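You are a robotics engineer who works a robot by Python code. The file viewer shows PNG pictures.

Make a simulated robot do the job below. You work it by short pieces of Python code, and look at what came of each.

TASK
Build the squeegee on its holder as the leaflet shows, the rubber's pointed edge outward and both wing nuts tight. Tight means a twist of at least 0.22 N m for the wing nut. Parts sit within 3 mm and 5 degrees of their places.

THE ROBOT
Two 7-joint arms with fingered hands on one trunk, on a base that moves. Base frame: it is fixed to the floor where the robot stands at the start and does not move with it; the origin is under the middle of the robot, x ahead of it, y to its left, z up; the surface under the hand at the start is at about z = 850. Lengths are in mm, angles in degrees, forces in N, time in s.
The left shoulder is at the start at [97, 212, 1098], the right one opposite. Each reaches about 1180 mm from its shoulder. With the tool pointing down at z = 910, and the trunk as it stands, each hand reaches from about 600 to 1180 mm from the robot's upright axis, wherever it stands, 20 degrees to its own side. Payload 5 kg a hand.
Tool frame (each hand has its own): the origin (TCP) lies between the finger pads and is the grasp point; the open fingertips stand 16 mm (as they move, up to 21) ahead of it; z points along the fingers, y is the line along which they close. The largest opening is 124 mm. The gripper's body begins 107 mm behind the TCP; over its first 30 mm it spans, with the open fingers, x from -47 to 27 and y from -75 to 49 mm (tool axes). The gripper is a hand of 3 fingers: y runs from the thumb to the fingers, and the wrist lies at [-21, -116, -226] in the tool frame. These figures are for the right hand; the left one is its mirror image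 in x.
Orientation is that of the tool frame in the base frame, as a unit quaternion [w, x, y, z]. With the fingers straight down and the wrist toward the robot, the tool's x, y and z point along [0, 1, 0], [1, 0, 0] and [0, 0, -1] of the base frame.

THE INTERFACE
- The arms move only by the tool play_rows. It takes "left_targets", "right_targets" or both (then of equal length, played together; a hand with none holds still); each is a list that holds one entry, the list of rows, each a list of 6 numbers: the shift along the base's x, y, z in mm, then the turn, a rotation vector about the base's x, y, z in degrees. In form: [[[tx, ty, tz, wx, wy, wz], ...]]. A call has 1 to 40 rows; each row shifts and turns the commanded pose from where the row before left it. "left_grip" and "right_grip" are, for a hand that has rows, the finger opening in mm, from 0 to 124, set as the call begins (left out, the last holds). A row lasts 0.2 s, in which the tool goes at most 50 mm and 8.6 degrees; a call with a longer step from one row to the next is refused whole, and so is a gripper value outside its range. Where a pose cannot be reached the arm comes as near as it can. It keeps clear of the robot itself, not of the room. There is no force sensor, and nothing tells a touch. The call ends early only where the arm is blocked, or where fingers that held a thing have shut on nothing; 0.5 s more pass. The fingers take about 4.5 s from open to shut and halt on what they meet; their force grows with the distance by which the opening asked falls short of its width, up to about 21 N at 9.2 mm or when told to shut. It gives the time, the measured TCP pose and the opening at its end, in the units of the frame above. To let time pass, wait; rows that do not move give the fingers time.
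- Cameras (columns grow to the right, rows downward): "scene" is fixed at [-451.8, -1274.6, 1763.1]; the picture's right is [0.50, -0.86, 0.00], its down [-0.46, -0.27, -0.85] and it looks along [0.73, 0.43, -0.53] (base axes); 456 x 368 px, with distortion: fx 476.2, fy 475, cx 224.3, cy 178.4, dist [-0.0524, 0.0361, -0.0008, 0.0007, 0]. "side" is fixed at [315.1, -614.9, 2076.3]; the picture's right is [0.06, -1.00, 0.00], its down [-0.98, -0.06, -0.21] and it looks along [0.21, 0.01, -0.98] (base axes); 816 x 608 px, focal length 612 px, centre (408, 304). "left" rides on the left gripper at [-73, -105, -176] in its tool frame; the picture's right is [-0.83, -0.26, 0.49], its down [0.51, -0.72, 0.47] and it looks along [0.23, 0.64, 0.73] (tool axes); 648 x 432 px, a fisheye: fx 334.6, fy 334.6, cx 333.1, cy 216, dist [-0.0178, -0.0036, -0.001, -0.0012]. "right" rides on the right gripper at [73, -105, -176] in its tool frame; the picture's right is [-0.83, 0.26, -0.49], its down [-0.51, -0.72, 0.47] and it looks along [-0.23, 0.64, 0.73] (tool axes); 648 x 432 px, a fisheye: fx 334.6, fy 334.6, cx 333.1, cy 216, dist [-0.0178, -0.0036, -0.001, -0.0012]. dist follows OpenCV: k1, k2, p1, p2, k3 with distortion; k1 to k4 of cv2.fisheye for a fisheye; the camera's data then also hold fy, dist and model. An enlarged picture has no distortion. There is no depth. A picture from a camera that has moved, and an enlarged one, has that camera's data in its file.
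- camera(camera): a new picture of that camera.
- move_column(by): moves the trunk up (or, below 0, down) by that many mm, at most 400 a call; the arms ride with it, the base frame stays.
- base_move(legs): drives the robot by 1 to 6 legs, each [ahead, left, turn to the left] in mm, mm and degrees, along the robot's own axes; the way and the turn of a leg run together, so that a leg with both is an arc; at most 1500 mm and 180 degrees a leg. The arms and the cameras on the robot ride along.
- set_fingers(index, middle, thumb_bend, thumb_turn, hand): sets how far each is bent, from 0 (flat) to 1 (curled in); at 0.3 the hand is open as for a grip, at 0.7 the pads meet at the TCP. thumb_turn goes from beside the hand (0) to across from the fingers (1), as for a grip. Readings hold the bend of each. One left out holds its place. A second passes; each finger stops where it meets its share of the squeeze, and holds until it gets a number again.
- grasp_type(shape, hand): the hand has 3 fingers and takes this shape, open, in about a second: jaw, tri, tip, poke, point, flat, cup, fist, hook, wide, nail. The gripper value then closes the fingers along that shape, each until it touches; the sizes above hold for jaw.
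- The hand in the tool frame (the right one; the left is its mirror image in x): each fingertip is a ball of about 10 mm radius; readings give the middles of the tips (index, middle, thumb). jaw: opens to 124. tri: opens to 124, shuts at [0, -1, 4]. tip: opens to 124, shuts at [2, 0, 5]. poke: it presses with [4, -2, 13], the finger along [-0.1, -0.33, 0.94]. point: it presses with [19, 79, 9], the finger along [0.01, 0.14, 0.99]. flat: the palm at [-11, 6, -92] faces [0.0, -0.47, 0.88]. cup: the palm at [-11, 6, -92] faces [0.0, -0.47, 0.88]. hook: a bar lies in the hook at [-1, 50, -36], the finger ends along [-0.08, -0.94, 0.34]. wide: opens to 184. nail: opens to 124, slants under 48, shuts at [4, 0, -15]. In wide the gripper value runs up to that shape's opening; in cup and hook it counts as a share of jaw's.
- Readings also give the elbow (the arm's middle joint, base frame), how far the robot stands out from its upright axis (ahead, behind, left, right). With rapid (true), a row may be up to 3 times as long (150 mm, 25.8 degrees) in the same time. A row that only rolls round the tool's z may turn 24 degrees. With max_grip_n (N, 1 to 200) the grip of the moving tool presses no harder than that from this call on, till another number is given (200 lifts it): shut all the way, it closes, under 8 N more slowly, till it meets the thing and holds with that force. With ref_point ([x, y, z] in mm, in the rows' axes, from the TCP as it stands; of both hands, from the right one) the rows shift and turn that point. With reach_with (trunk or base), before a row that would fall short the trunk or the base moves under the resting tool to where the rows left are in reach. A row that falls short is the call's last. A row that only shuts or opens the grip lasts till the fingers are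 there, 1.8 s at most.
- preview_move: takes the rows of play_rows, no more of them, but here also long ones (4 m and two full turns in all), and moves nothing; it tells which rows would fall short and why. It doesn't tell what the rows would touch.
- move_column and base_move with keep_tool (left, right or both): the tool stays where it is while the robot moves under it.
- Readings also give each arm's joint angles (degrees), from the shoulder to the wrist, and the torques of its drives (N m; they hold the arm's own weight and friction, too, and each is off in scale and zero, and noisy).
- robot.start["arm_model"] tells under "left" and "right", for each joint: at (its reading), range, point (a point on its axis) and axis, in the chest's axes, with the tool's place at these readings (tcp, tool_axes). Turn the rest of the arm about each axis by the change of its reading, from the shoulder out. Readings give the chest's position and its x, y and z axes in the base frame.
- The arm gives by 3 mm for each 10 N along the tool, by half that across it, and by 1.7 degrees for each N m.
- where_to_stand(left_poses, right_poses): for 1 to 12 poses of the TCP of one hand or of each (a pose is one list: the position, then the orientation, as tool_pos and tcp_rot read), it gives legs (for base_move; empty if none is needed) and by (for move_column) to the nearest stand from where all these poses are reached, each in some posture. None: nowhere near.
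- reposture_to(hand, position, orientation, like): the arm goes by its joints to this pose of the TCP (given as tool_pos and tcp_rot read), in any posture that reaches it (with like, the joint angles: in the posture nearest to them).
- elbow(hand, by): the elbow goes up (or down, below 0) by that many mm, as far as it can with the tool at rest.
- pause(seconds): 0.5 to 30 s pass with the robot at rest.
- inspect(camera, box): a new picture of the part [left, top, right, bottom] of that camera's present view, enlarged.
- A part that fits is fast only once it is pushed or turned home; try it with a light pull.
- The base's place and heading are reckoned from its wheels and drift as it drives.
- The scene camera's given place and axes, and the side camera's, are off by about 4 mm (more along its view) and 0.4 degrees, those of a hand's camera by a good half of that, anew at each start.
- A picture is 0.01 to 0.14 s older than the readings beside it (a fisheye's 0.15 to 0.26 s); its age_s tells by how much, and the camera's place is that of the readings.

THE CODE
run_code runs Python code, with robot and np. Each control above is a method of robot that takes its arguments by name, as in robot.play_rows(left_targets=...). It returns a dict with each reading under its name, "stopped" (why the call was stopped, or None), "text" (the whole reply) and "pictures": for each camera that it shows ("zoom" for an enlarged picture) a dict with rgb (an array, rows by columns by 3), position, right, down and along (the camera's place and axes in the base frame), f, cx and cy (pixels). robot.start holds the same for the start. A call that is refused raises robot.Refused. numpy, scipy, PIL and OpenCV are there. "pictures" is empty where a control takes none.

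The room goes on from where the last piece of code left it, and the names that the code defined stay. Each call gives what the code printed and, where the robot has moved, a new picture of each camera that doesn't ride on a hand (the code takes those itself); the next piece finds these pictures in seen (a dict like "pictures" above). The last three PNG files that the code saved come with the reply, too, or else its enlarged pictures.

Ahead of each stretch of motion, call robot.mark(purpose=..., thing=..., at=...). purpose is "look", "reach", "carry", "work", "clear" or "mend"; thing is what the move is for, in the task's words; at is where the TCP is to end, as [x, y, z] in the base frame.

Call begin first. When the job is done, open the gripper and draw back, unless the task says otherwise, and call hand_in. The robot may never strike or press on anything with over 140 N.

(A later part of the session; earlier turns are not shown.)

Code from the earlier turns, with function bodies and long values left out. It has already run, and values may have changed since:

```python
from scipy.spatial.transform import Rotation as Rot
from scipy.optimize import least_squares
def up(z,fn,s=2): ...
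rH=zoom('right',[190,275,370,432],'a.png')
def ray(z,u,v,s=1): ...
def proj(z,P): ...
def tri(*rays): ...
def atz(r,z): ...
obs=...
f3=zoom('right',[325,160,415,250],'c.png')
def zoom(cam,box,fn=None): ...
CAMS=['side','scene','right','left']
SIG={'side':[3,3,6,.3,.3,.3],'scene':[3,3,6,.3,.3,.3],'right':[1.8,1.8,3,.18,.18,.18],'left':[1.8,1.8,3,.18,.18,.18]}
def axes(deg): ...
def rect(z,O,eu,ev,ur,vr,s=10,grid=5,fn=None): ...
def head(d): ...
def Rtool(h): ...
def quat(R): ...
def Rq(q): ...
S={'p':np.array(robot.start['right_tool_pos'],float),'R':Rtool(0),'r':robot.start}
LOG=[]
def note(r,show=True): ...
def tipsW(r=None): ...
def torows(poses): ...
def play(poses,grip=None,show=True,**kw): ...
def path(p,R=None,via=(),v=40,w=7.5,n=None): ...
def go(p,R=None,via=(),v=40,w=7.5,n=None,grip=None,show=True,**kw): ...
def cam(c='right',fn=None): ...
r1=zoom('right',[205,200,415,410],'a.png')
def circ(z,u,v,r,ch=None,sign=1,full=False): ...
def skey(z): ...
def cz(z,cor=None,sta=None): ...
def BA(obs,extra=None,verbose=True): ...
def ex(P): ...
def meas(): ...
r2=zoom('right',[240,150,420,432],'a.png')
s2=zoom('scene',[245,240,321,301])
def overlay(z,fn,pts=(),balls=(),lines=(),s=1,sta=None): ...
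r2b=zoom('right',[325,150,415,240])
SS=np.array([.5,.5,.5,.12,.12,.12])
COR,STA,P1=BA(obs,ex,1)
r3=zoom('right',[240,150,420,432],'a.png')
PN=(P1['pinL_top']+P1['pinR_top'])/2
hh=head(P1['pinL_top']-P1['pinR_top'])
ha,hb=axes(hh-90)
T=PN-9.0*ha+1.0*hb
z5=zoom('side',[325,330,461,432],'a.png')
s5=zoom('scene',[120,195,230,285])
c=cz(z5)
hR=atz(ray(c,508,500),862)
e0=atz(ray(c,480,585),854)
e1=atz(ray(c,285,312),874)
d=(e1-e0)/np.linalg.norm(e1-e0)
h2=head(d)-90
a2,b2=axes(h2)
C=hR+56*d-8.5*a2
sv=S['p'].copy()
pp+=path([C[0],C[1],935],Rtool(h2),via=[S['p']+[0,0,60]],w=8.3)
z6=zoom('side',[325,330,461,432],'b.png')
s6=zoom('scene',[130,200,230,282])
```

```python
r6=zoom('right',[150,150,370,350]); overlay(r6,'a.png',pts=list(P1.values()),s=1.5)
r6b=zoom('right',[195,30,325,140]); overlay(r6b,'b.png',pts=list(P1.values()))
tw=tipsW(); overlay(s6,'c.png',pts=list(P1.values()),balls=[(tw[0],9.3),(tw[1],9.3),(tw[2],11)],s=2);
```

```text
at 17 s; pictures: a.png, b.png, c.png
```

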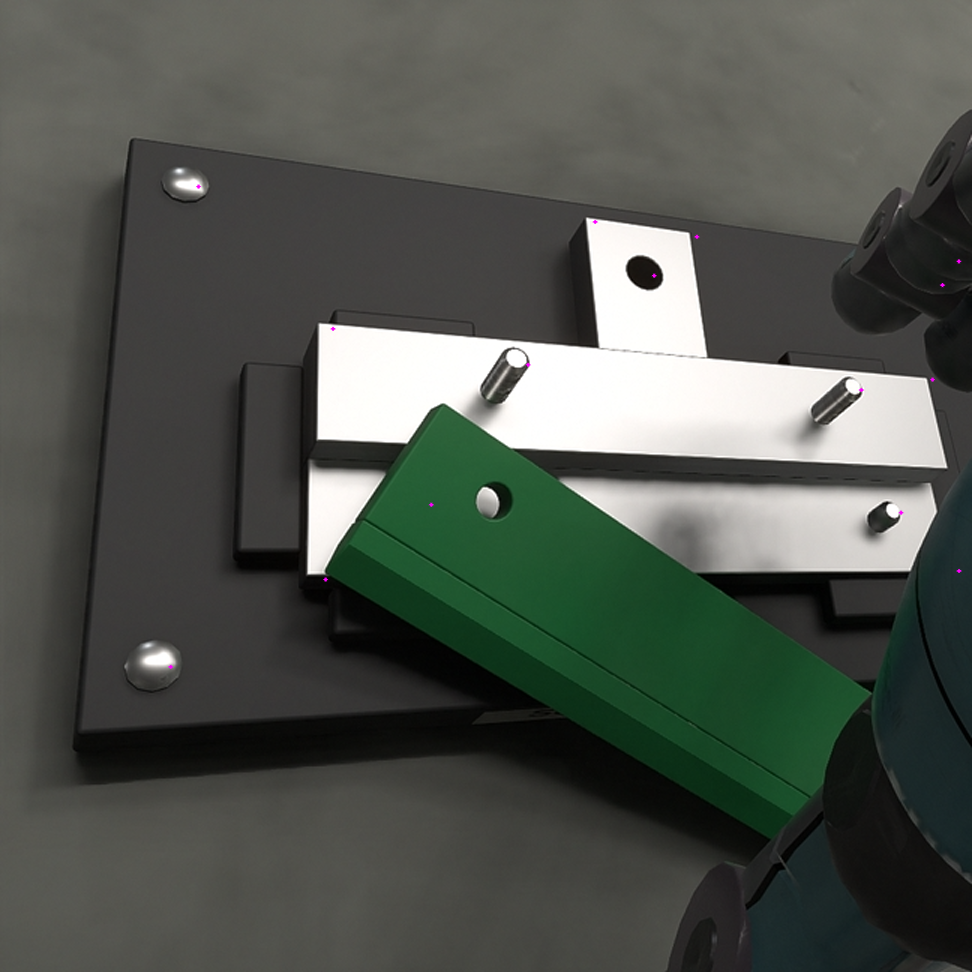

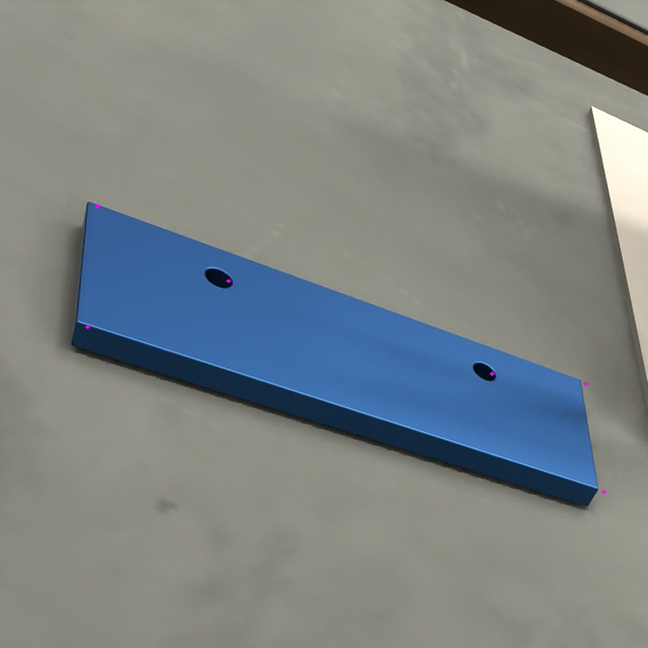

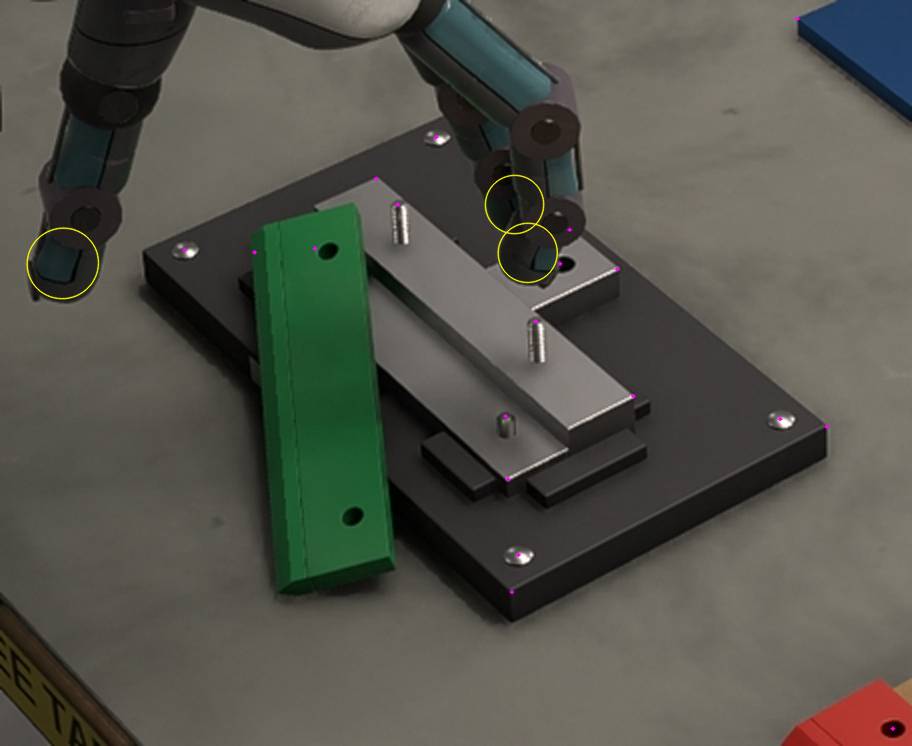

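```python
def Rc(z):
    R=np.stack([z['right'],z['down'],z['along']],1);U,_,Vt=np.linalg.svd(R);return U@Vt
prs=[(rH,robot.start),(r1,LOG[1][2]),(r2,LOG[2][2]),(r3,LOG[3][2]),(r6,S['r'])]
Rs=[Rq(r['right_tcp_rot']).T@Rc(z) for z,r in prs]; RCT=Rot.from_matrix(Rs).mean().as_matrix()
ts=[RCT@Rc(z).T@(z['position']-r['right_tool_pos']) for z,r in prs]; print(np.array(ts)); TCT=np.median(ts,0)
def toolpose(z):
    R=Rc(z)@RCT.T; return z['position']-R@TCT,R
def cz(z,cor=None,sta=None):
    c=(cor or COR)[z['cam']]
    R=Rc(z); p=z['position']+R@c[:3]; R2=R@Rot.from_rotvec(np.radians(c[3:])).as_matrix()
    if sta and skey(z) in sta:
        s=sta[skey(z)]; t=toolpose(z)[0] if z['cam']=='right' else p
        D=Rot.from_rotvec(np.radians(s[3:])).as_matrix(); p=t+s[:3]+D@(p-t); R2=D@R2
    o=dict(z); o['position']=p; o['right'],o['down'],o['along']=R2.T
    return o
for k,u,v in [('studL_top',516,358),('studR_top',853,386),('pinR_top',892,510),('tabhole',644.5,272),('rivBL',186,183),('rivFL',154,664),('bodyBL',319,323),('bodyFL',307,574),('tabL',587,218),('tabR',690,233),('bodyBR',927,378)]:
    obs[k].append((r6,u,v,1.5))
for k,u,v in [('pholeL',219,277.5),('pholeR',485,370.5),('pBL',89,202),('pFL',78,322),('pBR',581,381),('pFR',598,489)]: obs[k].append((r6b,u,v,1))
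# fingertip observations: (picture, hand picture of the same station, tip in tool frame, u, v)
TIP=[(r2b,r2b,LOG[2][2]['right_fingertips'][0],250,249),(r2b,r2b,LOG[2][2]['right_fingertips'][1],411,358),(s2,r2b,LOG[2][2]['right_fingertips'][2],692/2,601/2),
     (s6,r6,S['r']['right_fingertips'][2],66/2,267/2),(s6,r6,S['r']['right_fingertips'][1],529/2,255/2),(f3,f3,[9,71,3.8],148,346),(f3,f3,[-16,71.6,4.8],321,455)]
def tpose(z,sta):
    t,R=toolpose(z); s=sta.get(skey(z),np.zeros(6)); return t+s[:3],Rot.from_rotvec(np.radians(s[3:])).as_matrix()@R
def BA(obs,extra=None,verbose=True):
    keys=list(obs)
    pics={id(o[0]):o[0] for v in obs.values() for o in v}
    st=sorted({skey(z) for z in list(pics.values())+[t[1] for t in TIP] if skey(z)})
    n0=24+6*len(st)
    x0=np.concatenate([np.concatenate([COR[c] for c in CAMS]),np.zeros(6*len(st))]+[tri(*[ray(cz(o[0]),*o[1:]) for o in obs[k]])[0] for k in keys])
    byp={i:np.array([(j,o[1]/o[3],o[2]/o[3],o[3]) for j,k in enumerate(keys) for o in obs[k] if id(o[0])==i]) for i in pics}
    def unpack(x):
        return {c:x[6*i:6*i+6] for i,c in enumerate(CAMS)},{s:x[24+6*i:30+6*i] for i,s in enumerate(st)},{k:x[n0+3*i:n0+3+3*i] for i,k in enumerate(keys)}
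    def res(x):
        cor,sta,P=unpack(x); r=[cor[c]/SIG[c] for c in CAMS]+[sta[s]/SS for s in st]
        X=x[n0:].reshape(-1,3)
        for i,z in pics.items():
            c=cz(z,cor,sta); A=byp[i]; Q=X[A[:,0].astype(int)]; d=(Q-c['position'])@c['along']
            sg=np.hypot(0.8/A[:,3],0.12*c['f']/d)
            r.append(((proj(c,Q)-A[:,1:3])/sg[:,None]).ravel())
        if extra: r.append(np.array(extra(P)))
        for z,zh,tp,u,v in TIP:
            t,R=tpose(zh,sta); Q=t+R@np.array(tp); c=cz(z,cor,sta); d=(Q-c['position'])@c['along']
            r.append((proj(c,Q)[0]-[u,v])/(0.5*c['f']/d))
        return np.concatenate(r)
    s=least_squares(res,x0,loss='soft_l1',f_scale=2)
    cor,sta,P=unpack(s.x)
    C=np.linalg.inv(s.jac.T@s.jac); sd=np.sqrt(np.diag(C)); sc,ss,sp=unpack(sd)
    if verbose:
        print('cost',s.cost,len(s.fun)-len(x0),'tips',s.fun[-2*len(TIP):]*.5)
        for c in CAMS: print(c,cor[c],sc[c])
        for k in st: print(k[0],np.array(k[1:4]),sta[k])
    if verbose==2:
        for k in keys: print(k,P[k],sp[k],tri(*[ray(cz(o[0],cor,sta),*o[1:]) for o in obs[k]])[1])
    return cor,sta,P
SS=np.array([.5,.5,.5,.1,.1,.1])
COR,STA,P1=BA(obs,ex,2)
def fitpose(ob,p0,R0,prior=None):
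    def res(x):
        R=Rot.from_rotvec(x[3:]).as_matrix()@R0; r=[]
        for m,z,u,v,s in ob:
            c=cz(z,None,STA); Q=p0+x[:3]+R@np.array(m,float); d=(Q-c['position'])@c['along']
            r.append((proj(c,Q)[0]-[u/s,v/s])*d/c['f'])
        if prior: r.append(prior(p0+x[:3],R))
        return np.concatenate(r)
    s=least_squares(res,np.zeros(6)); print('fit res mm',s.fun)
    return p0+s.x[:3],Rot.from_rotvec(s.x[3:]).as_matrix()@R0
def Rz(h): return Rot.from_euler('z',h,degrees=True).as_matrix()
HL,HR,BL,BR,TL,TR=(0,56,0),(0,-56,0),(10,74.7,0),(10,-74.7,0),(-26.8,74.7,-4),(-26.8,-74.7,-4)
gp,gR=fitpose([(HL,z6,314,216.5,1),(HR,z6,511.5,496.5,1),(BL,z6,310,150,1),(BR,z6,571,520,1),(TL,z6,217,214,1),(TR,z6,480,586,1),(HL,s6,328,251,2),(HR,s6,352.5,516,2),(TR,s6,278,593,2),(HL,r6,495,500,1.5),(BL,r6,443,404,1.5),(TL,r6,325,571,1.5)],C,Rz(h2))
print(gp,Rot.from_matrix(gR).as_euler('ZXY',degrees=True))
```

```text
[[  74.27 -106.13 -174.84]
 [  73.05 -103.13 -174.88]
 [  73.45 -104.78 -177.14]
 [  71.84 -106.43 -174.49]
 [  74.13 -104.66 -175.46]]
cost 61.33142095466237 203 tips [-0.21  0.09 -0.3   0.03 -0.15 -0.68 -1.31  0.47 -0.37  0.46 -0.09 -0.8   0.32 -0.4 ]
side [ 2.26  0.92  2.73 -0.04  0.2  -0.05] [2.15 2.23 1.75 0.11 0.1  0.08]
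scene [ 3.85 -0.32  4.88  0.31 -0.03  0.21] [1.87 1.57 2.01 0.06 0.08 0.06]
right [ 1.27 -2.42 -1.86 -0.02  0.04  0.16] [0.43 0.39 0.61 0.07 0.08 0.08]
left [ 0.77  0.3   0.11 -0.03  0.05  0.05] [1.53 1.35 1.93 0.16 0.16 0.16]
left [ 681.2 -118.1 1304.4] [-0.03 -0.04 -0.04  0.    0.02 -0.01]
right [ 342.6 -456.4 1304.9] [ 0.21  0.69  0.31 -0.02 -0.03  0.02]
right [ 345.7 -987.5 1040.8] [ 0.81  0.08  0.11 -0.05  0.02 -0.1 ]
right [ 346.4 -990.  1081. ] [-0.6  -0.09 -0.13  0.03 -0.   -0.1 ]
right [ 383.3 -452.3 1110. ] [-0.36 -0.44 -0.21  0.02 -0.02  0.07]
studL_top [ 466.11 -565.96  895.85] [0.43 0.44 0.47] [0.21, 0.28, 0.11, 0.36, 0.38]
studR_top [ 437.29 -640.44  895.94] [0.41 0.4  0.47] [0.09, 0.1, 0.27, 0.14]
pinR_top [ 409.32 -646.7   879.47] [0.42 0.41 0.48] [0.1, 0.09, 0.23, 0.15]
pinL_top [ 449.43 -542.51  879.43] [0.46 0.48 0.49] [0.23, 0.23, 0.11, 0.51]
tabhole [ 486.18 -616.48  876.88] [0.41 0.41 0.49] [0.25, 0.19, 0.13, 0.15, 0.07]
tabL [ 503.58 -608.82  876.74] [0.43 0.42 0.53] [0.08, 0.12, 0.36, 0.25]
tabR [ 493.72 -634.24  876.6 ] [0.42 0.41 0.53] [0.18, 0.11, 0.14]
bodyBR [ 436.76 -677.39  880.49] [0.41 0.39 0.48] [0.17, 0.1, 0.27, 0.29]
bodyFR [ 390.86 -659.77  872.68] [0.42 0.43 0.48] [0.34, 0.2, 0.29, 0.16]
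bodyBL [ 490.5  -538.5   880.52] [0.45 0.46 0.49] [0.15, 0.55, 0.41, 0.27]
bodyFL [ 444.55 -520.6   872.81] [0.47 0.49 0.5 ] [0.08, 0.15, 0.66, 0.62]
rivFR [ 369.75 -677.5   865.58] [0.43 0.42 0.47] [0.06, 0.32, 0.2, 0.23]
rivBR [ 465.67 -714.4   865.57] [0.42 0.38 0.48] [0.03, 0.15, 0.13]
rivFL [ 440.6  -493.25  865.65] [0.48 0.51 0.49] [0.17, 0.31, 0.21, 0.28, 0.1]
rivBL [ 536.5  -530.15  865.6 ] [0.47 0.47 0.48] [0.11, 0.34, 0.1, 0.46, 0.26]
jigFR [ 357.12 -683.51  862.84] [0.48 0.43 0.55] [0.47, 0.03, 0.45]
jigBR [ 472.   -728.04  863.55] [0.48 0.39 0.61] [0.05, 0.05]
gholeL [ 482.83 -870.99  874.57] [0.48 0.39 0.49] [0.13, 0.06, 0.0, 0.15]
gholeR [ 440.78 -974.37  874.6 ] [0.57 0.47 0.5 ] [0.13, 0.17, 0.06]
gBL [ 499.53 -857.56  874.59] [0.5  0.41 0.54] [0.16, 0.35, 0.19, 0.11]
gBR [ 442.9  -995.43  874.51] [0.63 0.5  0.63] [0.03, 0.03]
gtipL [ 465.2  -843.64  871.  ] [0.48 0.4  0.54] [0.25, 0.14, 0.05, 0.17]
gtipR [ 409.17 -981.89  870.3 ] [0.59 0.47 0.62] [0.01, 0.01, 0.12, 0.12]
boardBL [ 524.04 -855.77  856.53] [0.52 0.41 0.61] [0.07, 0.15, 0.13]
pholeL [ 692.46 -643.48  858.8 ] [0.56 0.49 0.62] [0.24, 0.15, 0.1, 0.22]
pholeR [ 661.28 -716.82  858.88] [0.53 0.46 0.62] [0.12, 0.13, 0.11]
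pBL [ 718.   -616.7   858.22] [0.59 0.52 0.6 ] [0.09, 0.25, 0.16, 0.06]
pBR [ 659.34 -753.73  858.25] [0.52 0.46 0.6 ] [0.16, 0.07, 0.13]
pFR [ 614.13 -734.46  858.23] [0.48 0.43 0.59] [0.16, 0.15, 0.06]
pFL [ 672.41 -597.4   858.17] [0.56 0.5  0.6 ] [0.11, 0.19, 0.12]
nutA [ 780.65 -262.13  858.69] [1.01 0.93 0.95] [0.13, 0.16, 0.26]
nutB [ 826.17 -297.57  858.65] [1.06 0.9  0.95] [0.18, 0.33, 0.23, 0.62]
nA_w1 [ 770.93 -253.36  867.75] [1.   0.93 1.01] [0.34, 0.17, 0.48]
nA_w2 [ 791.11 -270.72  868.18] [1.02 0.92 1.  ] [0.07, 0.09, 0.16]
nB_w1 [ 828.56 -284.46  868.2 ] [1.08 0.92 1.01] [0.05, 0.13, 0.14]
nB_w2 [ 824.2  -310.87  868.55] [1.07 0.89 1.  ] [0.13, 0.11, 0.07]
yholeL [ 404.1  -841.32  874.58] [0.48 0.4  0.49] [0.06, 0.06, 0.05, 0.12]
yholeR [ 365.76 -946.18  874.58] [0.56 0.46 0.5 ] [0.05, 0.05, 0.06, 0.07]
rholeL [ 353.55 -820.26  874.57] [0.51 0.46 0.5 ] [0.08, 0.08]
fit res mm [ 0.13 -0.06  0.4  -0.14 -1.24  0.65 -0.06  1.76 -0.39  0.19 -0.23 -0.01  0.53  0.1   0.89  0.49  0.19 -0.26 -0.3  -0.63 -0.41 -0.58 -0.02 -0.45]
[ 400.86 -588.72  876.26] [-50.46  10.74 -10.51]
at 17 s; pictures: none, as the robot has not moved
```

```python
def circle(c,r): 
    t=np.linspace(0,2*np.pi,30); return np.array(c,float)+np.stack([r*np.cos(t),r*np.sin(t),0*t],1)
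prof=[(10,0),(-21,0),(-26.8,-4),(-21,-8),(10,-8),(10,0)]
RUB=[np.array([(a,b,z) for a,z in prof]) for b in(-74.7,74.7)]+[np.array([(a,-74.7,z),(a,74.7,z)]) for a,z in prof[:3]]+[circle(HL,3.7),circle(HR,3.7)]
def W(M,p,R): return [p+L@R.T for L in M]
gp,gR=fitpose([(HL,z6,314,216.5,1),(HR,z6,511.5,496.5,1),(TL,z6,217,214,1),(TR,z6,480,586,1),(HL,s6,328,251,2),(HR,s6,352.5,516,2),(TR,s6,278,593,2),(HL,r6,495,500,1.5),(BL,r6,443,404,1.5),(TL,r6,325,571,1.5)],C,Rz(h2))
print(gp,Rot.from_matrix(gR).as_euler('ZXY',degrees=True))
s6b=zoom('scene',[135,212,211,273])
overlay(z6,'a.png',lines=W(RUB,gp,gR),s=1.5);overlay(s6b,'b.png',lines=W(RUB,gp,gR),s=2.5);overlay(r6,'c.png',lines=W(RUB,gp,gR),s=1.5,sta=STA);
```

```text
fit res mm [-0.09  0.35  0.14  0.5  -0.14  0.19 -0.18  0.14  0.1   0.05  0.24 -0.03  0.19  0.08 -0.18 -0.29 -0.16 -0.35 -0.23 -0.19]
[ 400.29 -588.53  876.96] [-50.55  10.32 -14.05]
at 17 s; pictures: a.png, b.png, c.png
```

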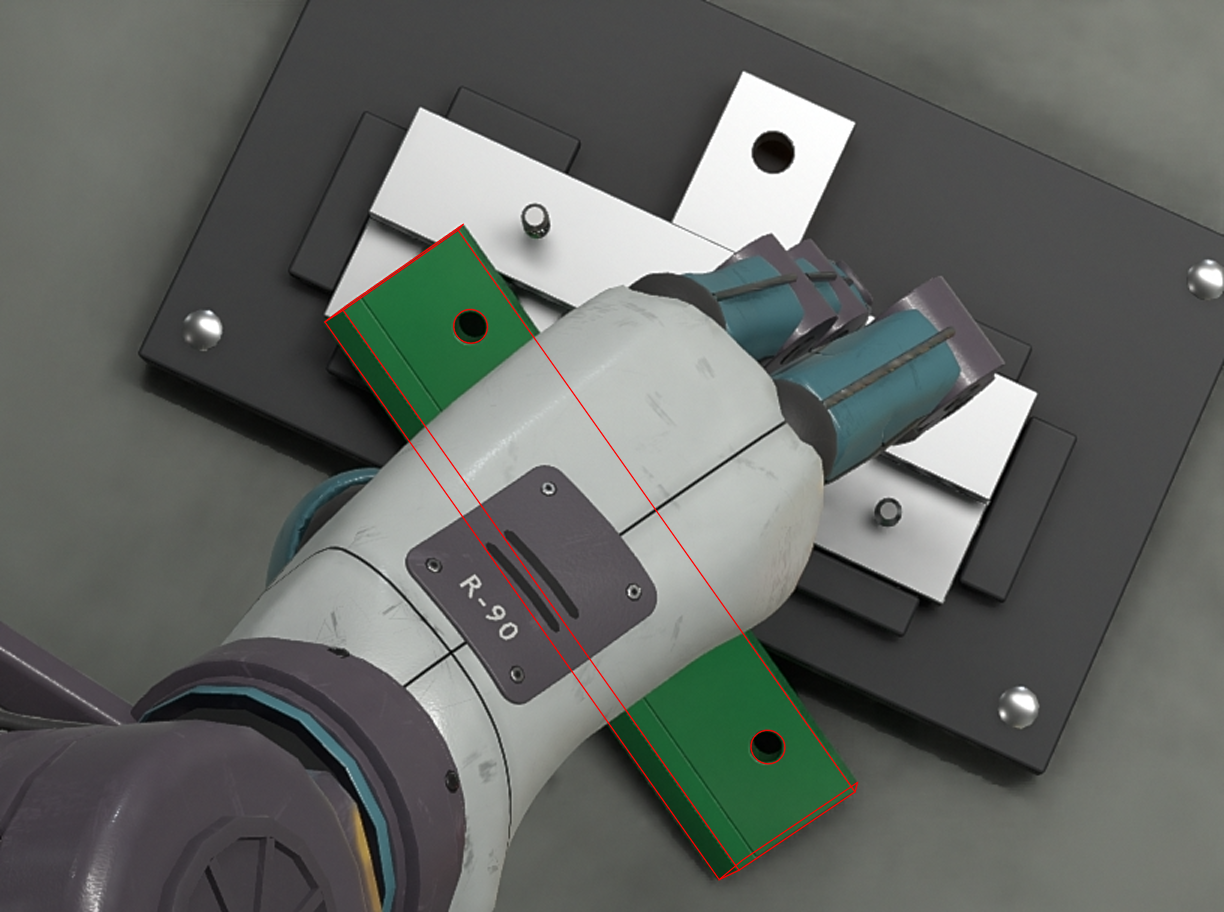

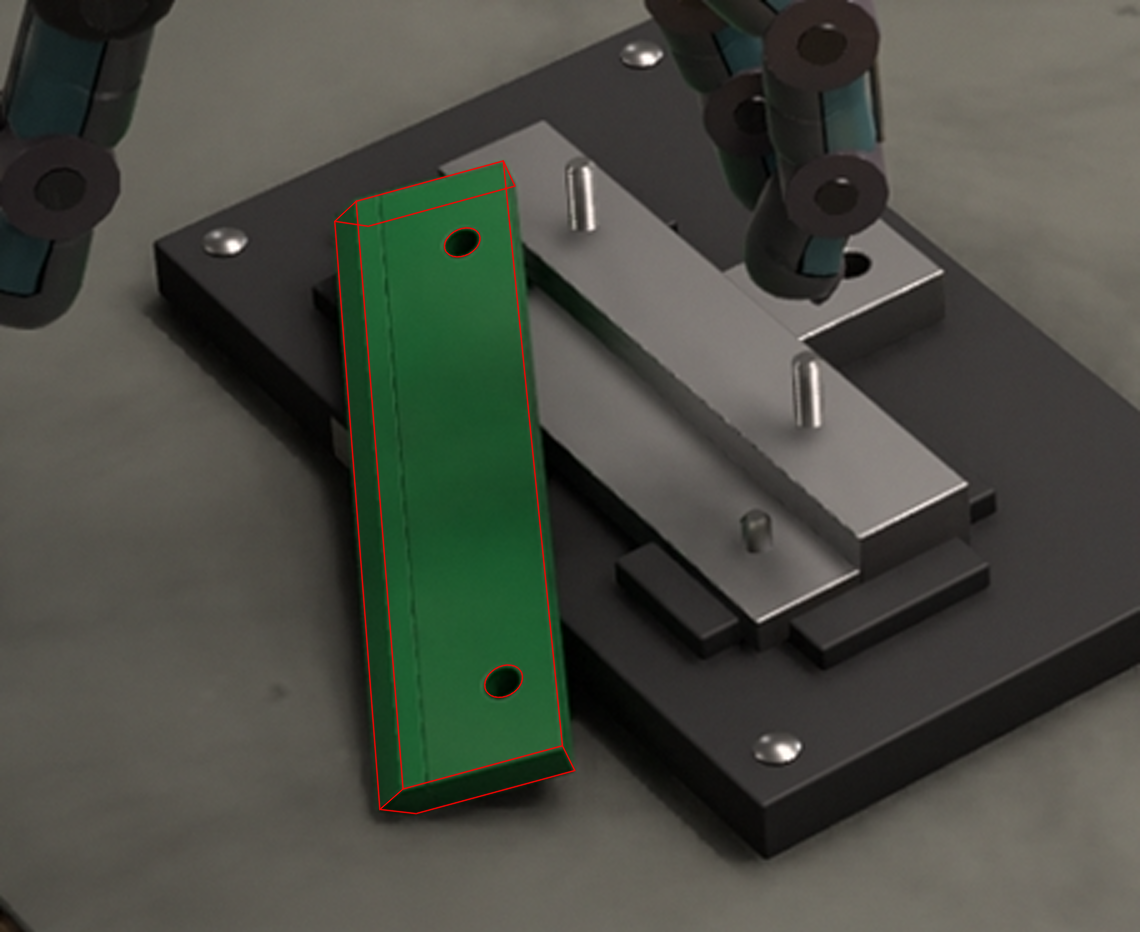

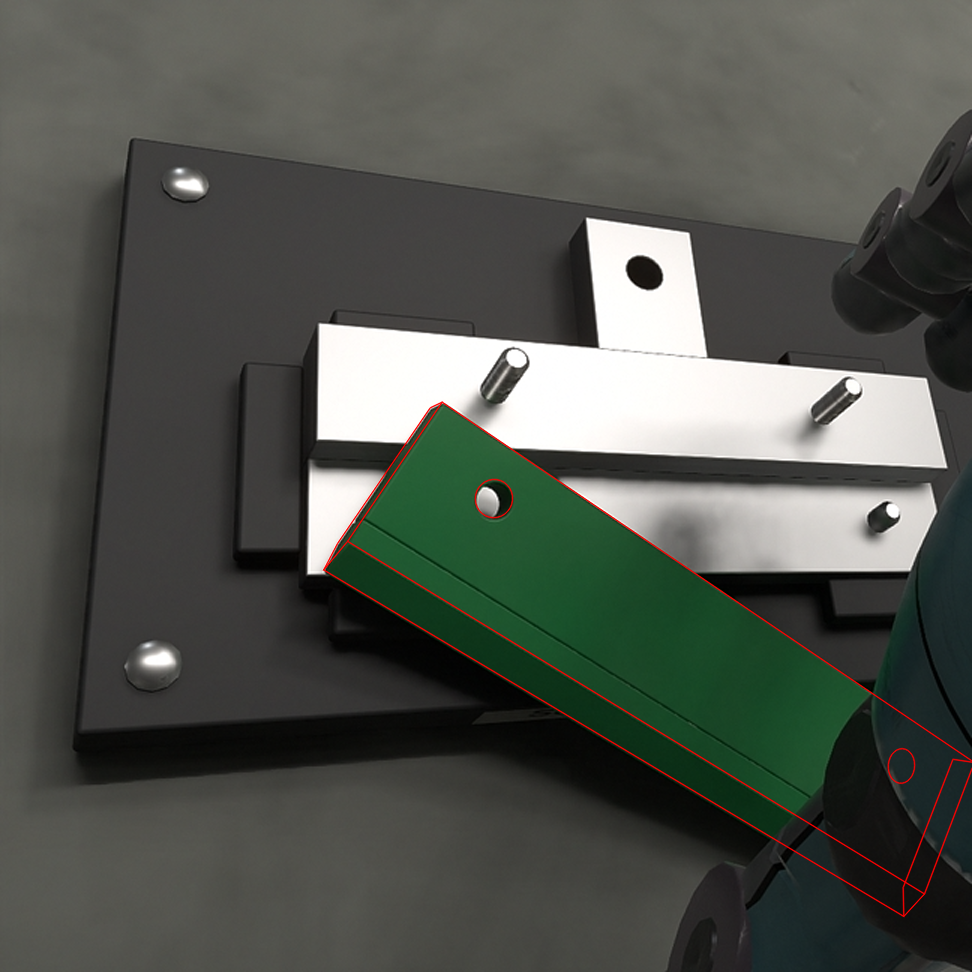

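```python
def Ry(d): return Rot.from_euler('y',d,degrees=True).as_matrix()
def Rx(d): return Rot.from_euler('x',d,degrees=True).as_matrix()
Rg=gR@Ry(-4.5)@Rtool(0)
mid=gp+gR@np.array([-9.0,3.0,-0.3])
Tg=mid-Rg@np.array([0,-0.7,8.8])
HO=(P1['studL_top']+P1['studR_top'])/2; hh=head(P1['pinL_top']-P1['pinR_top']); RH=Rz(hh-90); ha,hb=axes(hh-90)
def inH(P): return (np.atleast_2d(P)-HO*[1,1,0])@RH
print(Tg,hh)
for g in (37,50):
    print(inH(Tg+np.array([[8.5,g/2+9.5,9],[-16,g/2+9.5,9.5],[0,-g/2-11,8]])@Rg.T))
print(robot.preview_move(right_targets=[torows([(Tg-Rg[:,2]*25,Rg),(Tg,Rg)])])['text'])
Rp=RH@Ry(-14.5)@Rtool(0); Tp=HO*[1,1,0]+RH@[-35,3,892]
print(robot.preview_move(right_targets=[torows([(Tp,Rp)])])['text'])
print(robot.where_to_stand(right_poses=[list(Tg)+quat(Rg),list(Tp)+quat(Rp),list(P1['nutB'])+quat(Rtool(-9))])['text'])
```

```text
[ 394.87 -579.01  883.48] 68.9411673751544
[[-32.04  -5.11 885.38]
 [-43.73 -26.09 880.52]
 [-82.35  17.31 866.79]]
[[-26.86  -8.46 887.41]
 [-38.55 -29.45 882.56]
 [-87.53  20.67 864.76]]
right hand would fall short: row 1, 2 (row 1: joint 4 at its end (1 is at the shoulder); short by 26.0 mm and 19.0 degrees; the last pose is in reach with the trunk moved by 150.0 mm; with reach_with the robot looks for a place from which the rows are in reach)
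right fingertips at the last pose, as now bent (base frame): [[443.0, -628.0, 903.0], [425.0, -644.0, 898.0], [355.0, -523.0, 858.0]]
every row is in reach
right fingertips at the last pose, as now bent (base frame): [[489.0, -604.0, 905.0], [481.0, -628.0, 905.0], [355.0, -562.0, 871.0]]
legs: [[0.0, 75.0, 0.0]]
by: 0.0
at 17 s; pictures: scene, side
```

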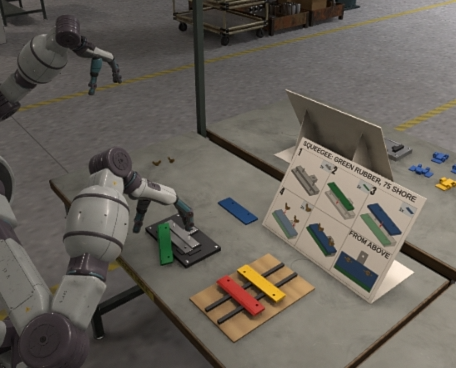

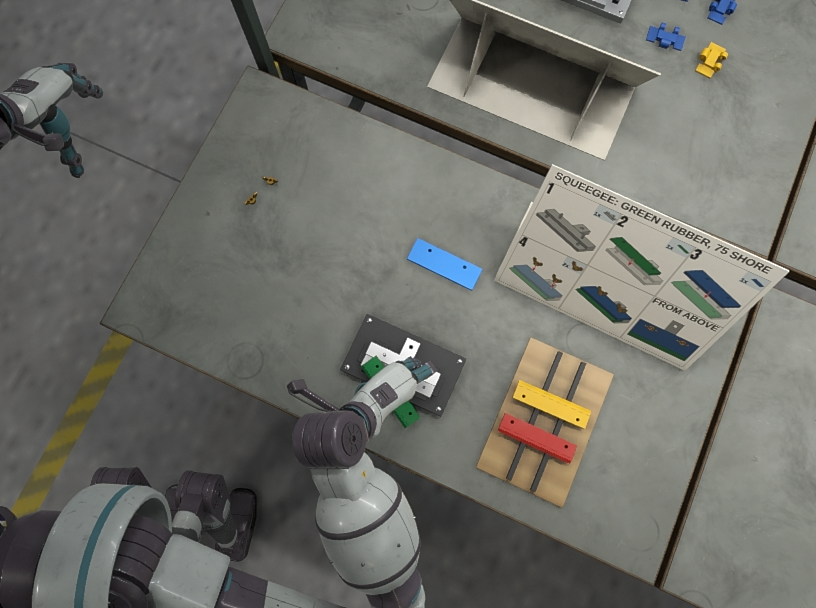

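```python
robot.mark(purpose='mend',thing='green rubber',at=[float(v) for v in Tg])
note(robot.move_column(by=150,keep_tool='right'))
print(S['r']['left_tool_pos'],S['r']['chest axes'])
pp=path(Tg-Rg[:,2]*18,Rg,v=15,w=6)
t=robot.preview_move(right_targets=[torows(pp+[(Tg,Rg)])])['text'];print(t)
if t.startswith('every'):
    play(pp+[pp[-1]]*4,grip=52)
    print(inH(tipsW()))
    r7=zoom('right',[170,160,390,380]); tw=tipsW()
    print(toolpose(r7)[0])
    BALL=lambda tw:[(tw[0],9.3),(tw[1],9.3),(tw[2],11)]
    overlay(r7,'a.png',pts=list(P1.values()),lines=W(RUB,gp,gR),balls=BALL(tw),s=1.5)
    s7=zoom('scene',[135,207,211,268]); overlay(s7,'b.png',lines=W(RUB,gp,gR),balls=BALL(tw),s=2)
```

```text
t 20.3 stop None pos [ 392.7 -579.   933.9] d [ 0.07  2.15 -1.1 ] head -50.12 dR [0.11 0.04 0.15] gap 119.4
  tips [[8.7, 71.6, 4.7], [-16.1, 70.4, 4.8], [0.9, -73.1, 2.1]] bend [0.31, 0.3, 0.32, 0.97]
  q [-22.4, 53.1, 52.1, 140.1, 38.4, -90.0, 64.0] tau [-0.49, 20.07, 15.77, 4.78, -1.05, 0.87, 0.25] chest [53.4, -0.3, 1250.1] elbow [-113.2, -609.9, 1054.5]
[785.4, -45.7, 1278.8] [[0.8912, 0.0, -0.4536], [0.0, 1.0, -0.0001], [0.4536, 0.0001, 0.8912]]
right hand would fall short: row 4, 5 (row 4: joint 4 at its end (1 is at the shoulder); short by 4.0 mm and 3.0 degrees; another posture of the arm reaches the last pose; with reach_with the robot looks for a place from which the rows are in reach)
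right fingertips at the last pose, as now bent (base frame): [[444.0, -628.0, 903.0], [425.0, -644.0, 897.0], [355.0, -523.0, 858.0]]
at 20 s; pictures: scene, side
```

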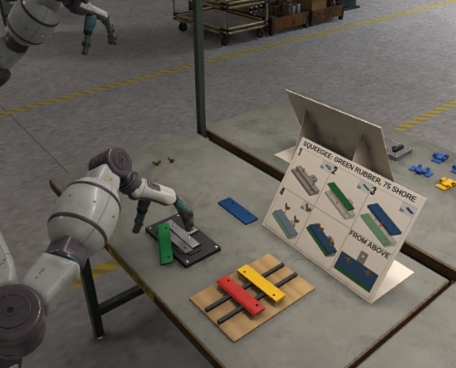

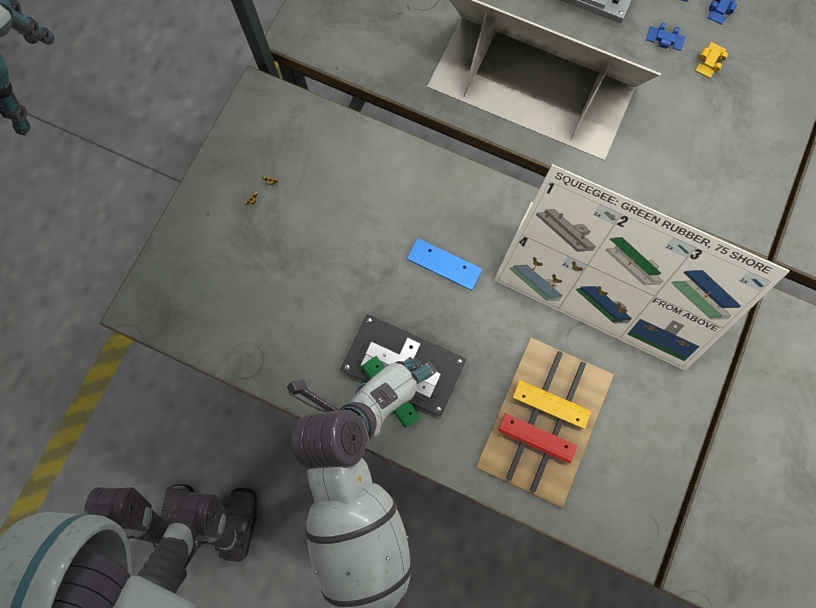

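```python
note(robot.move_column(by=90,keep_tool='right'))
BALL=lambda tw:[(tw[0],9.3),(tw[1],9.3),(tw[2],11)]
pp=path(Tg-Rg[:,2]*16,Rg,v=15,w=6)
t=robot.preview_move(right_targets=[torows(pp+[(Tg,Rg)])])['text'];print(t)
if t.startswith('every'):
    play(path(Tg-Rg[:,2]*16,Rg,n=11),grip=52)
    print(inH(tipsW()))
    r7=zoom('right',[170,160,390,380]); tw=tipsW()
    print(toolpose(r7)[0])
    overlay(r7,'a.png',pts=list(P1.values()),lines=W(RUB,gp,gR),balls=BALL(tw),s=1.5)
    s7=zoom('scene',[135,207,211,268]); overlay(s7,'b.png',lines=W(RUB,gp,gR),balls=BALL(tw),s=2)
```

```text
t 22.4 stop None pos [ 393.  -579.1  933.5] d [ 0.37  2.05 -1.5 ] head -50.12 dR [0.22 0.08 0.15] gap 119.4
  tips [[8.7, 71.6, 4.7], [-16.1, 70.4, 4.8], [0.9, -73.1, 2.1]] bend [0.31, 0.3, 0.32, 0.97]
  q [-26.5, 52.0, 33.3, 132.3, 26.4, -82.8, 66.2] tau [2.33, 20.67, 16.33, 6.74, -1.24, 0.59, 0.29] chest [14.3, 0.2, 1349.2] elbow [-126.8, -599.5, 1111.4]
every row is in reach
right fingertips at the last pose, as now bent (base frame): [[443.0, -628.0, 903.0], [425.0, -644.0, 897.0], [355.0, -523.0, 858.0]]
t 24.9 stop None pos [ 389.9 -576.7  898.1] d [ 0.36  0.11 -0.31] head -53.75 dR [-0.04  0.11  0.2 ] gap 51.6
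  tips [[7.6, 34.9, 4.5], [-15.8, 36.3, 5.4], [0.2, -37.0, 3.4]] bend [0.54, 0.53, 0.54, 1.0]
  q [-29.2, 35.8, 27.7, 134.0, -2.6, -62.5, 73.5] tau [-3.6, 17.5, 14.21, 9.64, -1.36, 0.91, 0.34] chest [14.3, 0.1, 1348.7] elbow [-206.5, -505.1, 1050.0]
[[-34.02  -8.9  906.15]
 [-43.84 -29.71 901.6 ]
 [-95.45  21.65 883.4 ]]
[ 389.67 -576.3   897.69]
at 25 s; pictures: scene, side, a.png, b.png
```

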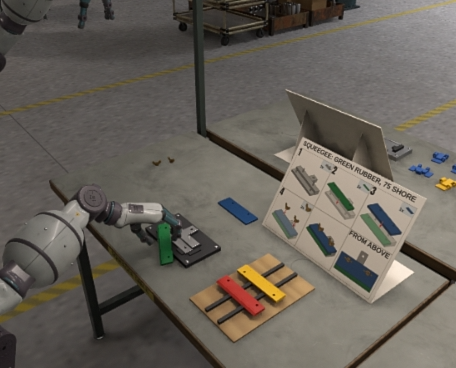

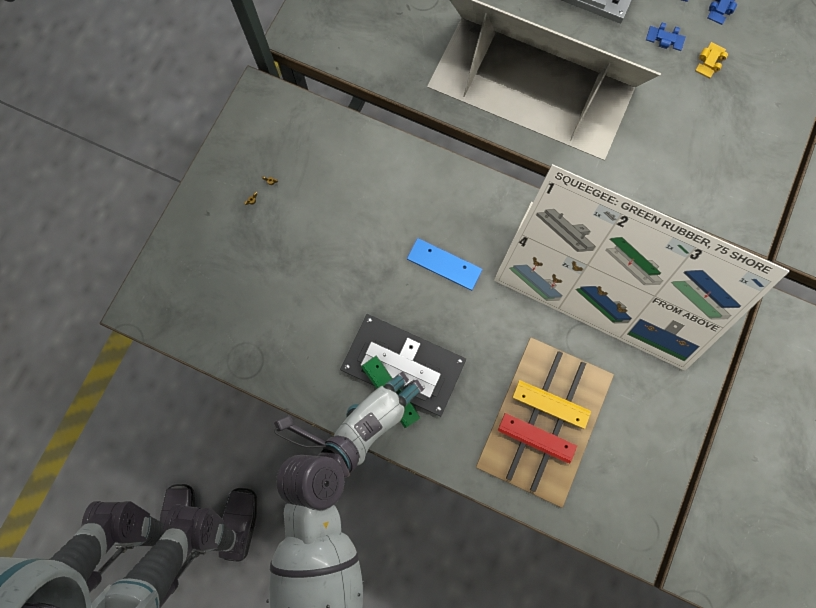

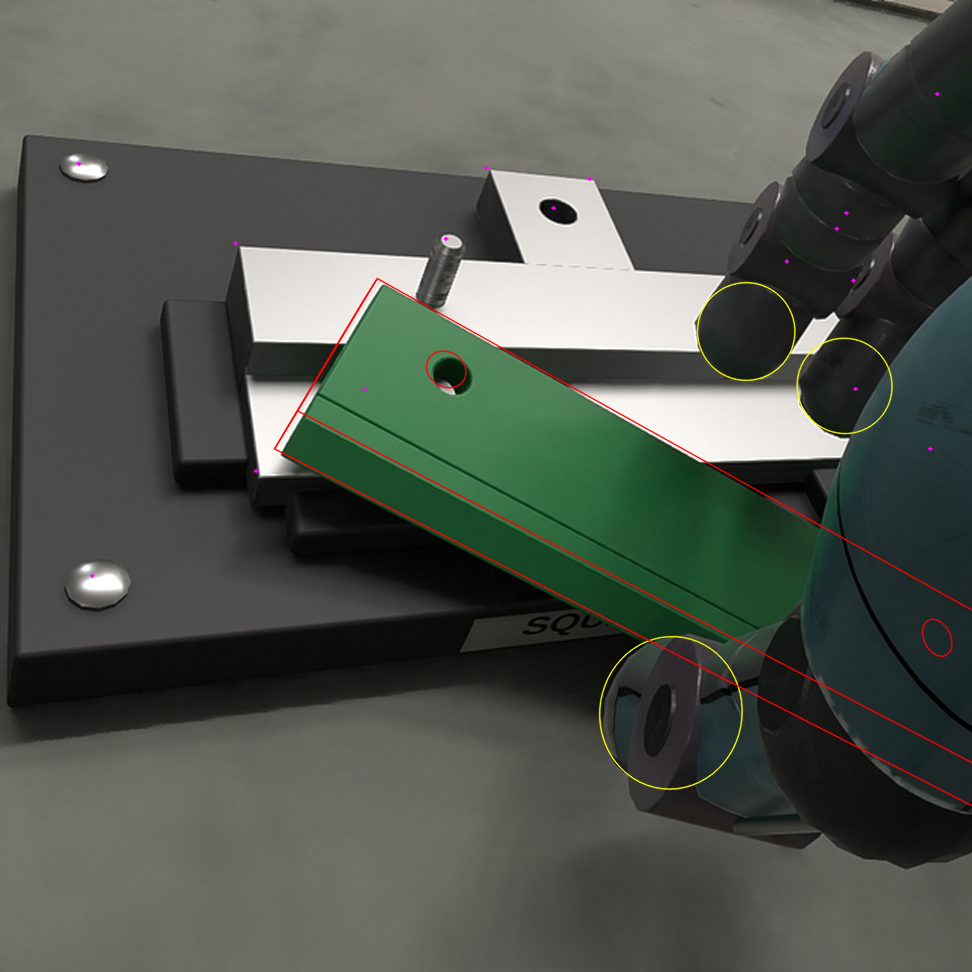

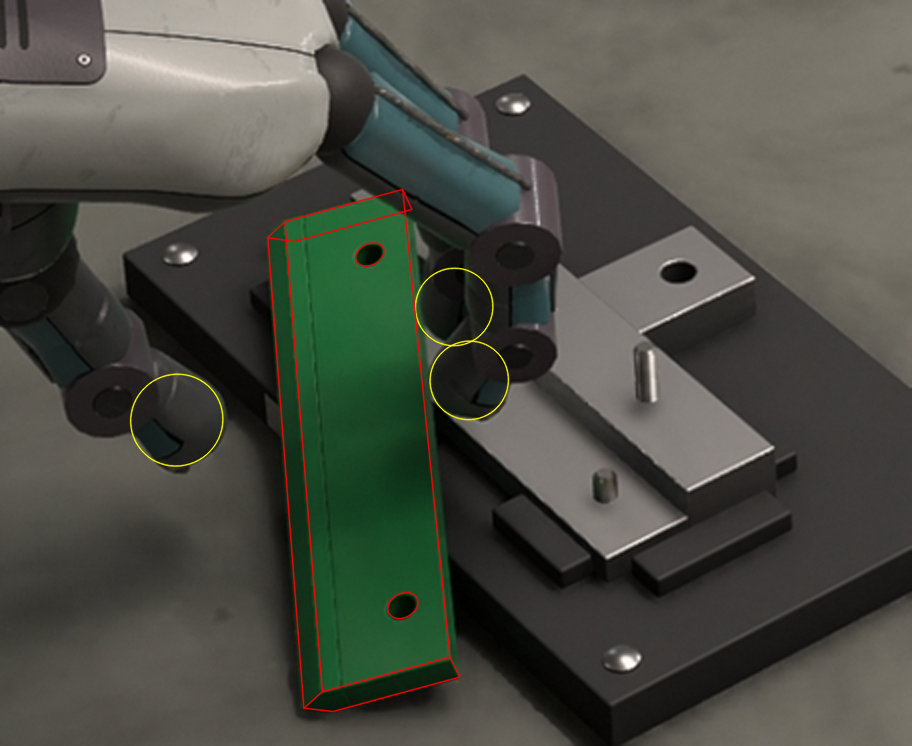

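```python
def station(ob,tips=(),show=True):
    """ob: (point,picture,u,v,scale) of the hand camera; solves this stand's pose error"""
    zh=ob[0][1]; key=skey(zh)
    def res(x):
        sta={key:x}; r=[x/np.array([.9,.9,.9,.1,.1,.1])]
        for P,z,u,v,s in ob:
            P=P1[P] if isinstance(P,str) else P
            c=cz(z,None,sta); d=(P-c['position'])@c['along']; r.append((proj(c,P)[0]-[u/s,v/s])*d/c['f']/0.25)
        return np.concatenate(r)
    s=least_squares(res,np.zeros(6)); STA[key]=s.x
    t,R=tpose(zh,STA)
    if show: print('station',s.x,'res',s.fun[6:]*.25,'\n true-cmd',t-S['p'],np.degrees(Rot.from_matrix(R@S['R'].T).as_rotvec()))
    return t,R
o7=[('studL_top',r7,452,242,1.5),('tabhole',r7,559,211,1.5),('rivBL',r7,84,167,1.5),('rivFL',r7,99,583,1.5),('bodyBL',r7,241,247,1.5),('tabL',r7,492,170.5,1.5),('bodyFL',r7,259,477,1.5)]
t,R=station(o7)
for o in o7: obs[o[0]].append(o[1:])
off=t-S['p']
Rg=gR@Ry(-5.5)@Rtool(0); mid=gp+gR@np.array([-9.2,3.0,0.0]); Tg=mid-Rg@np.array([0,-0.7,4.3])
go(Tg-0.6*off,Rg,n=4,grip=47)
print((tipsW()-gp)@gR)
play([(S['p'],S['R'])]*3,grip=25,max_grip_n=8)
print((tipsW()-gp)@gR)
r8=zoom('right',[170,160,390,380]); tw=tipsW()
overlay(r8,'a.png',pts=list(P1.values()),lines=W(RUB,gp,gR),balls=BALL(tw),s=1.5)
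s8=zoom('scene',[135,207,211,268]); overlay(s8,'b.png',lines=W(RUB,gp,gR),balls=BALL(tw),s=2);
```

```text
station [ 1.61  0.1  -0.3   0.05  0.03  0.04] res [-0.06  0.12 -0.05 -0.01 -0.09  0.01 -0.16 -0.17 -0.05  0.05 -0.15  0.09  0.48 -0.13] 
 true-cmd [ 1.74  0.62 -1.01] [-0.03  0.14  0.22]
t 26.2 stop None pos [ 395.5 -579.8  878. ] d [ 0.42 -0.03 -2.12] head -53.94 dR [ 0.14 -0.1   0.31] gap 46.6
  tips [[7.9, 32.5, 5.2], [-14.8, 32.7, 4.4], [0.4, -34.7, 3.3]] bend [0.55, 0.55, 0.55, 1.0]
  q [-28.1, 34.8, 25.7, 131.7, -5.6, -60.2, 74.2] tau [-4.35, 15.8, 14.14, 9.91, -1.13, 0.59, 0.31] chest [14.2, -0.5, 1347.3] elbow [-205.9, -498.3, 1042.0]
[[ 23.48  10.05   0.97]
 [ 23.71 -12.65   1.69]
 [-43.56   2.28  -3.5 ]]
t 27.5 stop None pos [ 395.5 -579.8  878.3] d [ 0.42 -0.03 -1.82] head -54.07 dR [0.13 0.01 0.15] gap 31.9
  tips [[8.0, 25.7, 4.9], [-14.3, 26.8, 4.3], [-0.3, -27.1, 4.0]] bend [0.59, 0.59, 0.6, 1.0]
  q [-28.1, 34.8, 25.8, 131.8, -5.5, -60.2, 74.2] tau [-4.27, 17.6, 13.89, 11.32, -1.04, 0.87, 0.1] chest [14.2, -0.6, 1347.3] elbow [-205.9, -498.3, 1042.0]
[[ 16.78  10.11   0.88]
 [ 17.86 -12.19   1.54]
 [-35.86   1.72  -3.18]]
at 28 s; pictures: scene, side, a.png, b.png
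```

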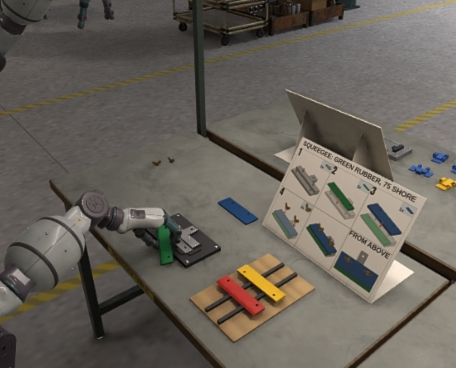

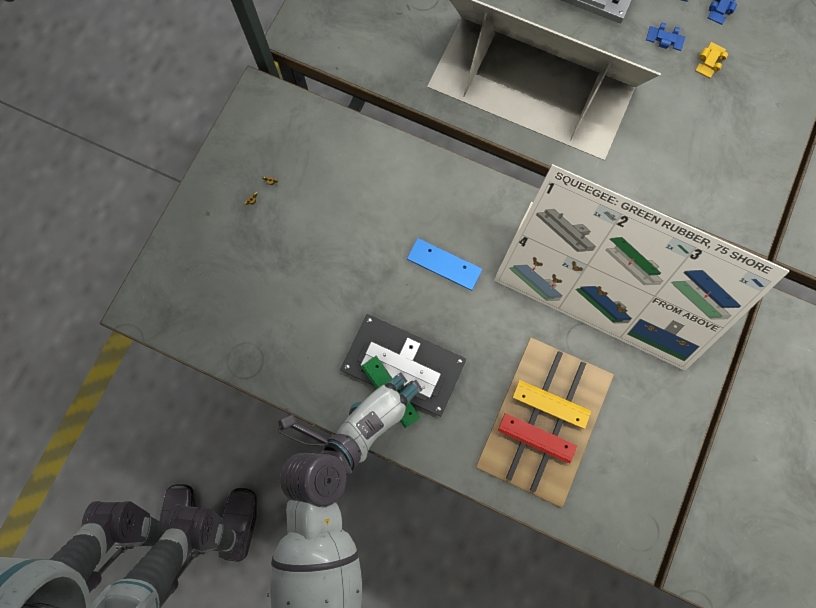

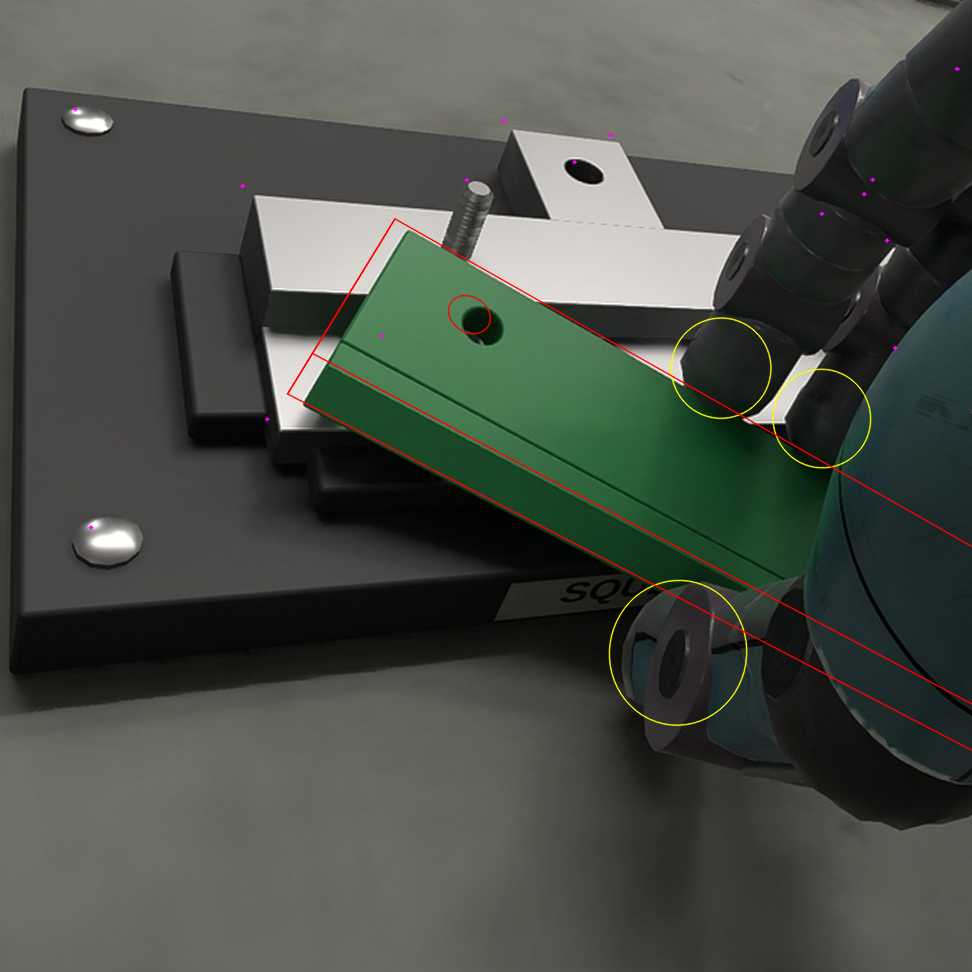

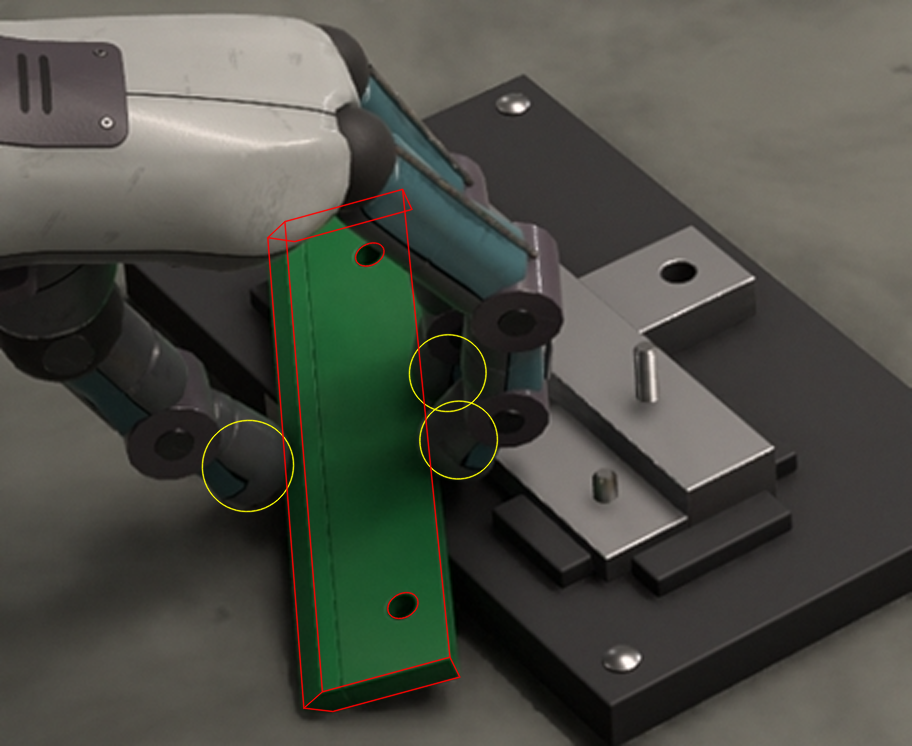

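```python
def inhand(p,R): return S['R'].T@(p-S['p']),S['R'].T@R
def toolfor(p,R,ih):
    Rt=R@ih[1].T; return p-Rt@ih[0],Rt
IH=inhand(gp,gR)
PN=(P1['pinL_top']+P1['pinR_top'])/2
def rubtarget(zb,th):
    R=RH@Ry(-th); return np.array([PN[0],PN[1],zb])-R@np.array([0,0,-8.]),R
T,R=toolfor(*rubtarget(PN[2]+6,8),IH)
robot.mark(purpose='carry',thing='green rubber',at=[float(T[0]),float(T[1]),float(T[2]-8)])
go(T,R,via=[S['p']+[0,0,26],T+[0,0,14]],n=10)
def look(fn=True):
    global rz,sz,zz
    rz=zoom('right',[170,170,390,390]); sz=zoom('scene',[142,207,218,268]); zz=zoom('side',[335,314,471,416])
look(); gp,gR=rubtarget(PN[2]+6,8)
overlay(rz,'a.png',pts=list(P1.values()),lines=W(RUB,gp,gR),s=1.5);overlay(sz,'b.png',lines=W(RUB,gp,gR),s=2);overlay(zz,'c.png',lines=W(RUB,gp,gR),s=1);
```

```text
t 30.0 stop None pos [ 421.  -588.4  895.6] d [ 0.99  0.37 -1.66] head -21.02 dR [ 0.01 -0.06  0.04] gap 31.5
  tips [[8.3, 24.5, 4.6], [-14.3, 26.8, 4.3], [-0.3, -27.1, 4.0]] bend [0.6, 0.6, 0.6, 1.0]
  q [-44.8, 56.3, 36.1, 126.7, 18.3, -41.8, 57.3] tau [-0.45, 15.61, 17.72, 6.98, -1.05, 1.11, 0.38] chest [14.6, -0.6, 1347.1] elbow [-166.8, -619.1, 1194.5]
at 30 s; pictures: scene, side, a.png, b.png, c.png
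```

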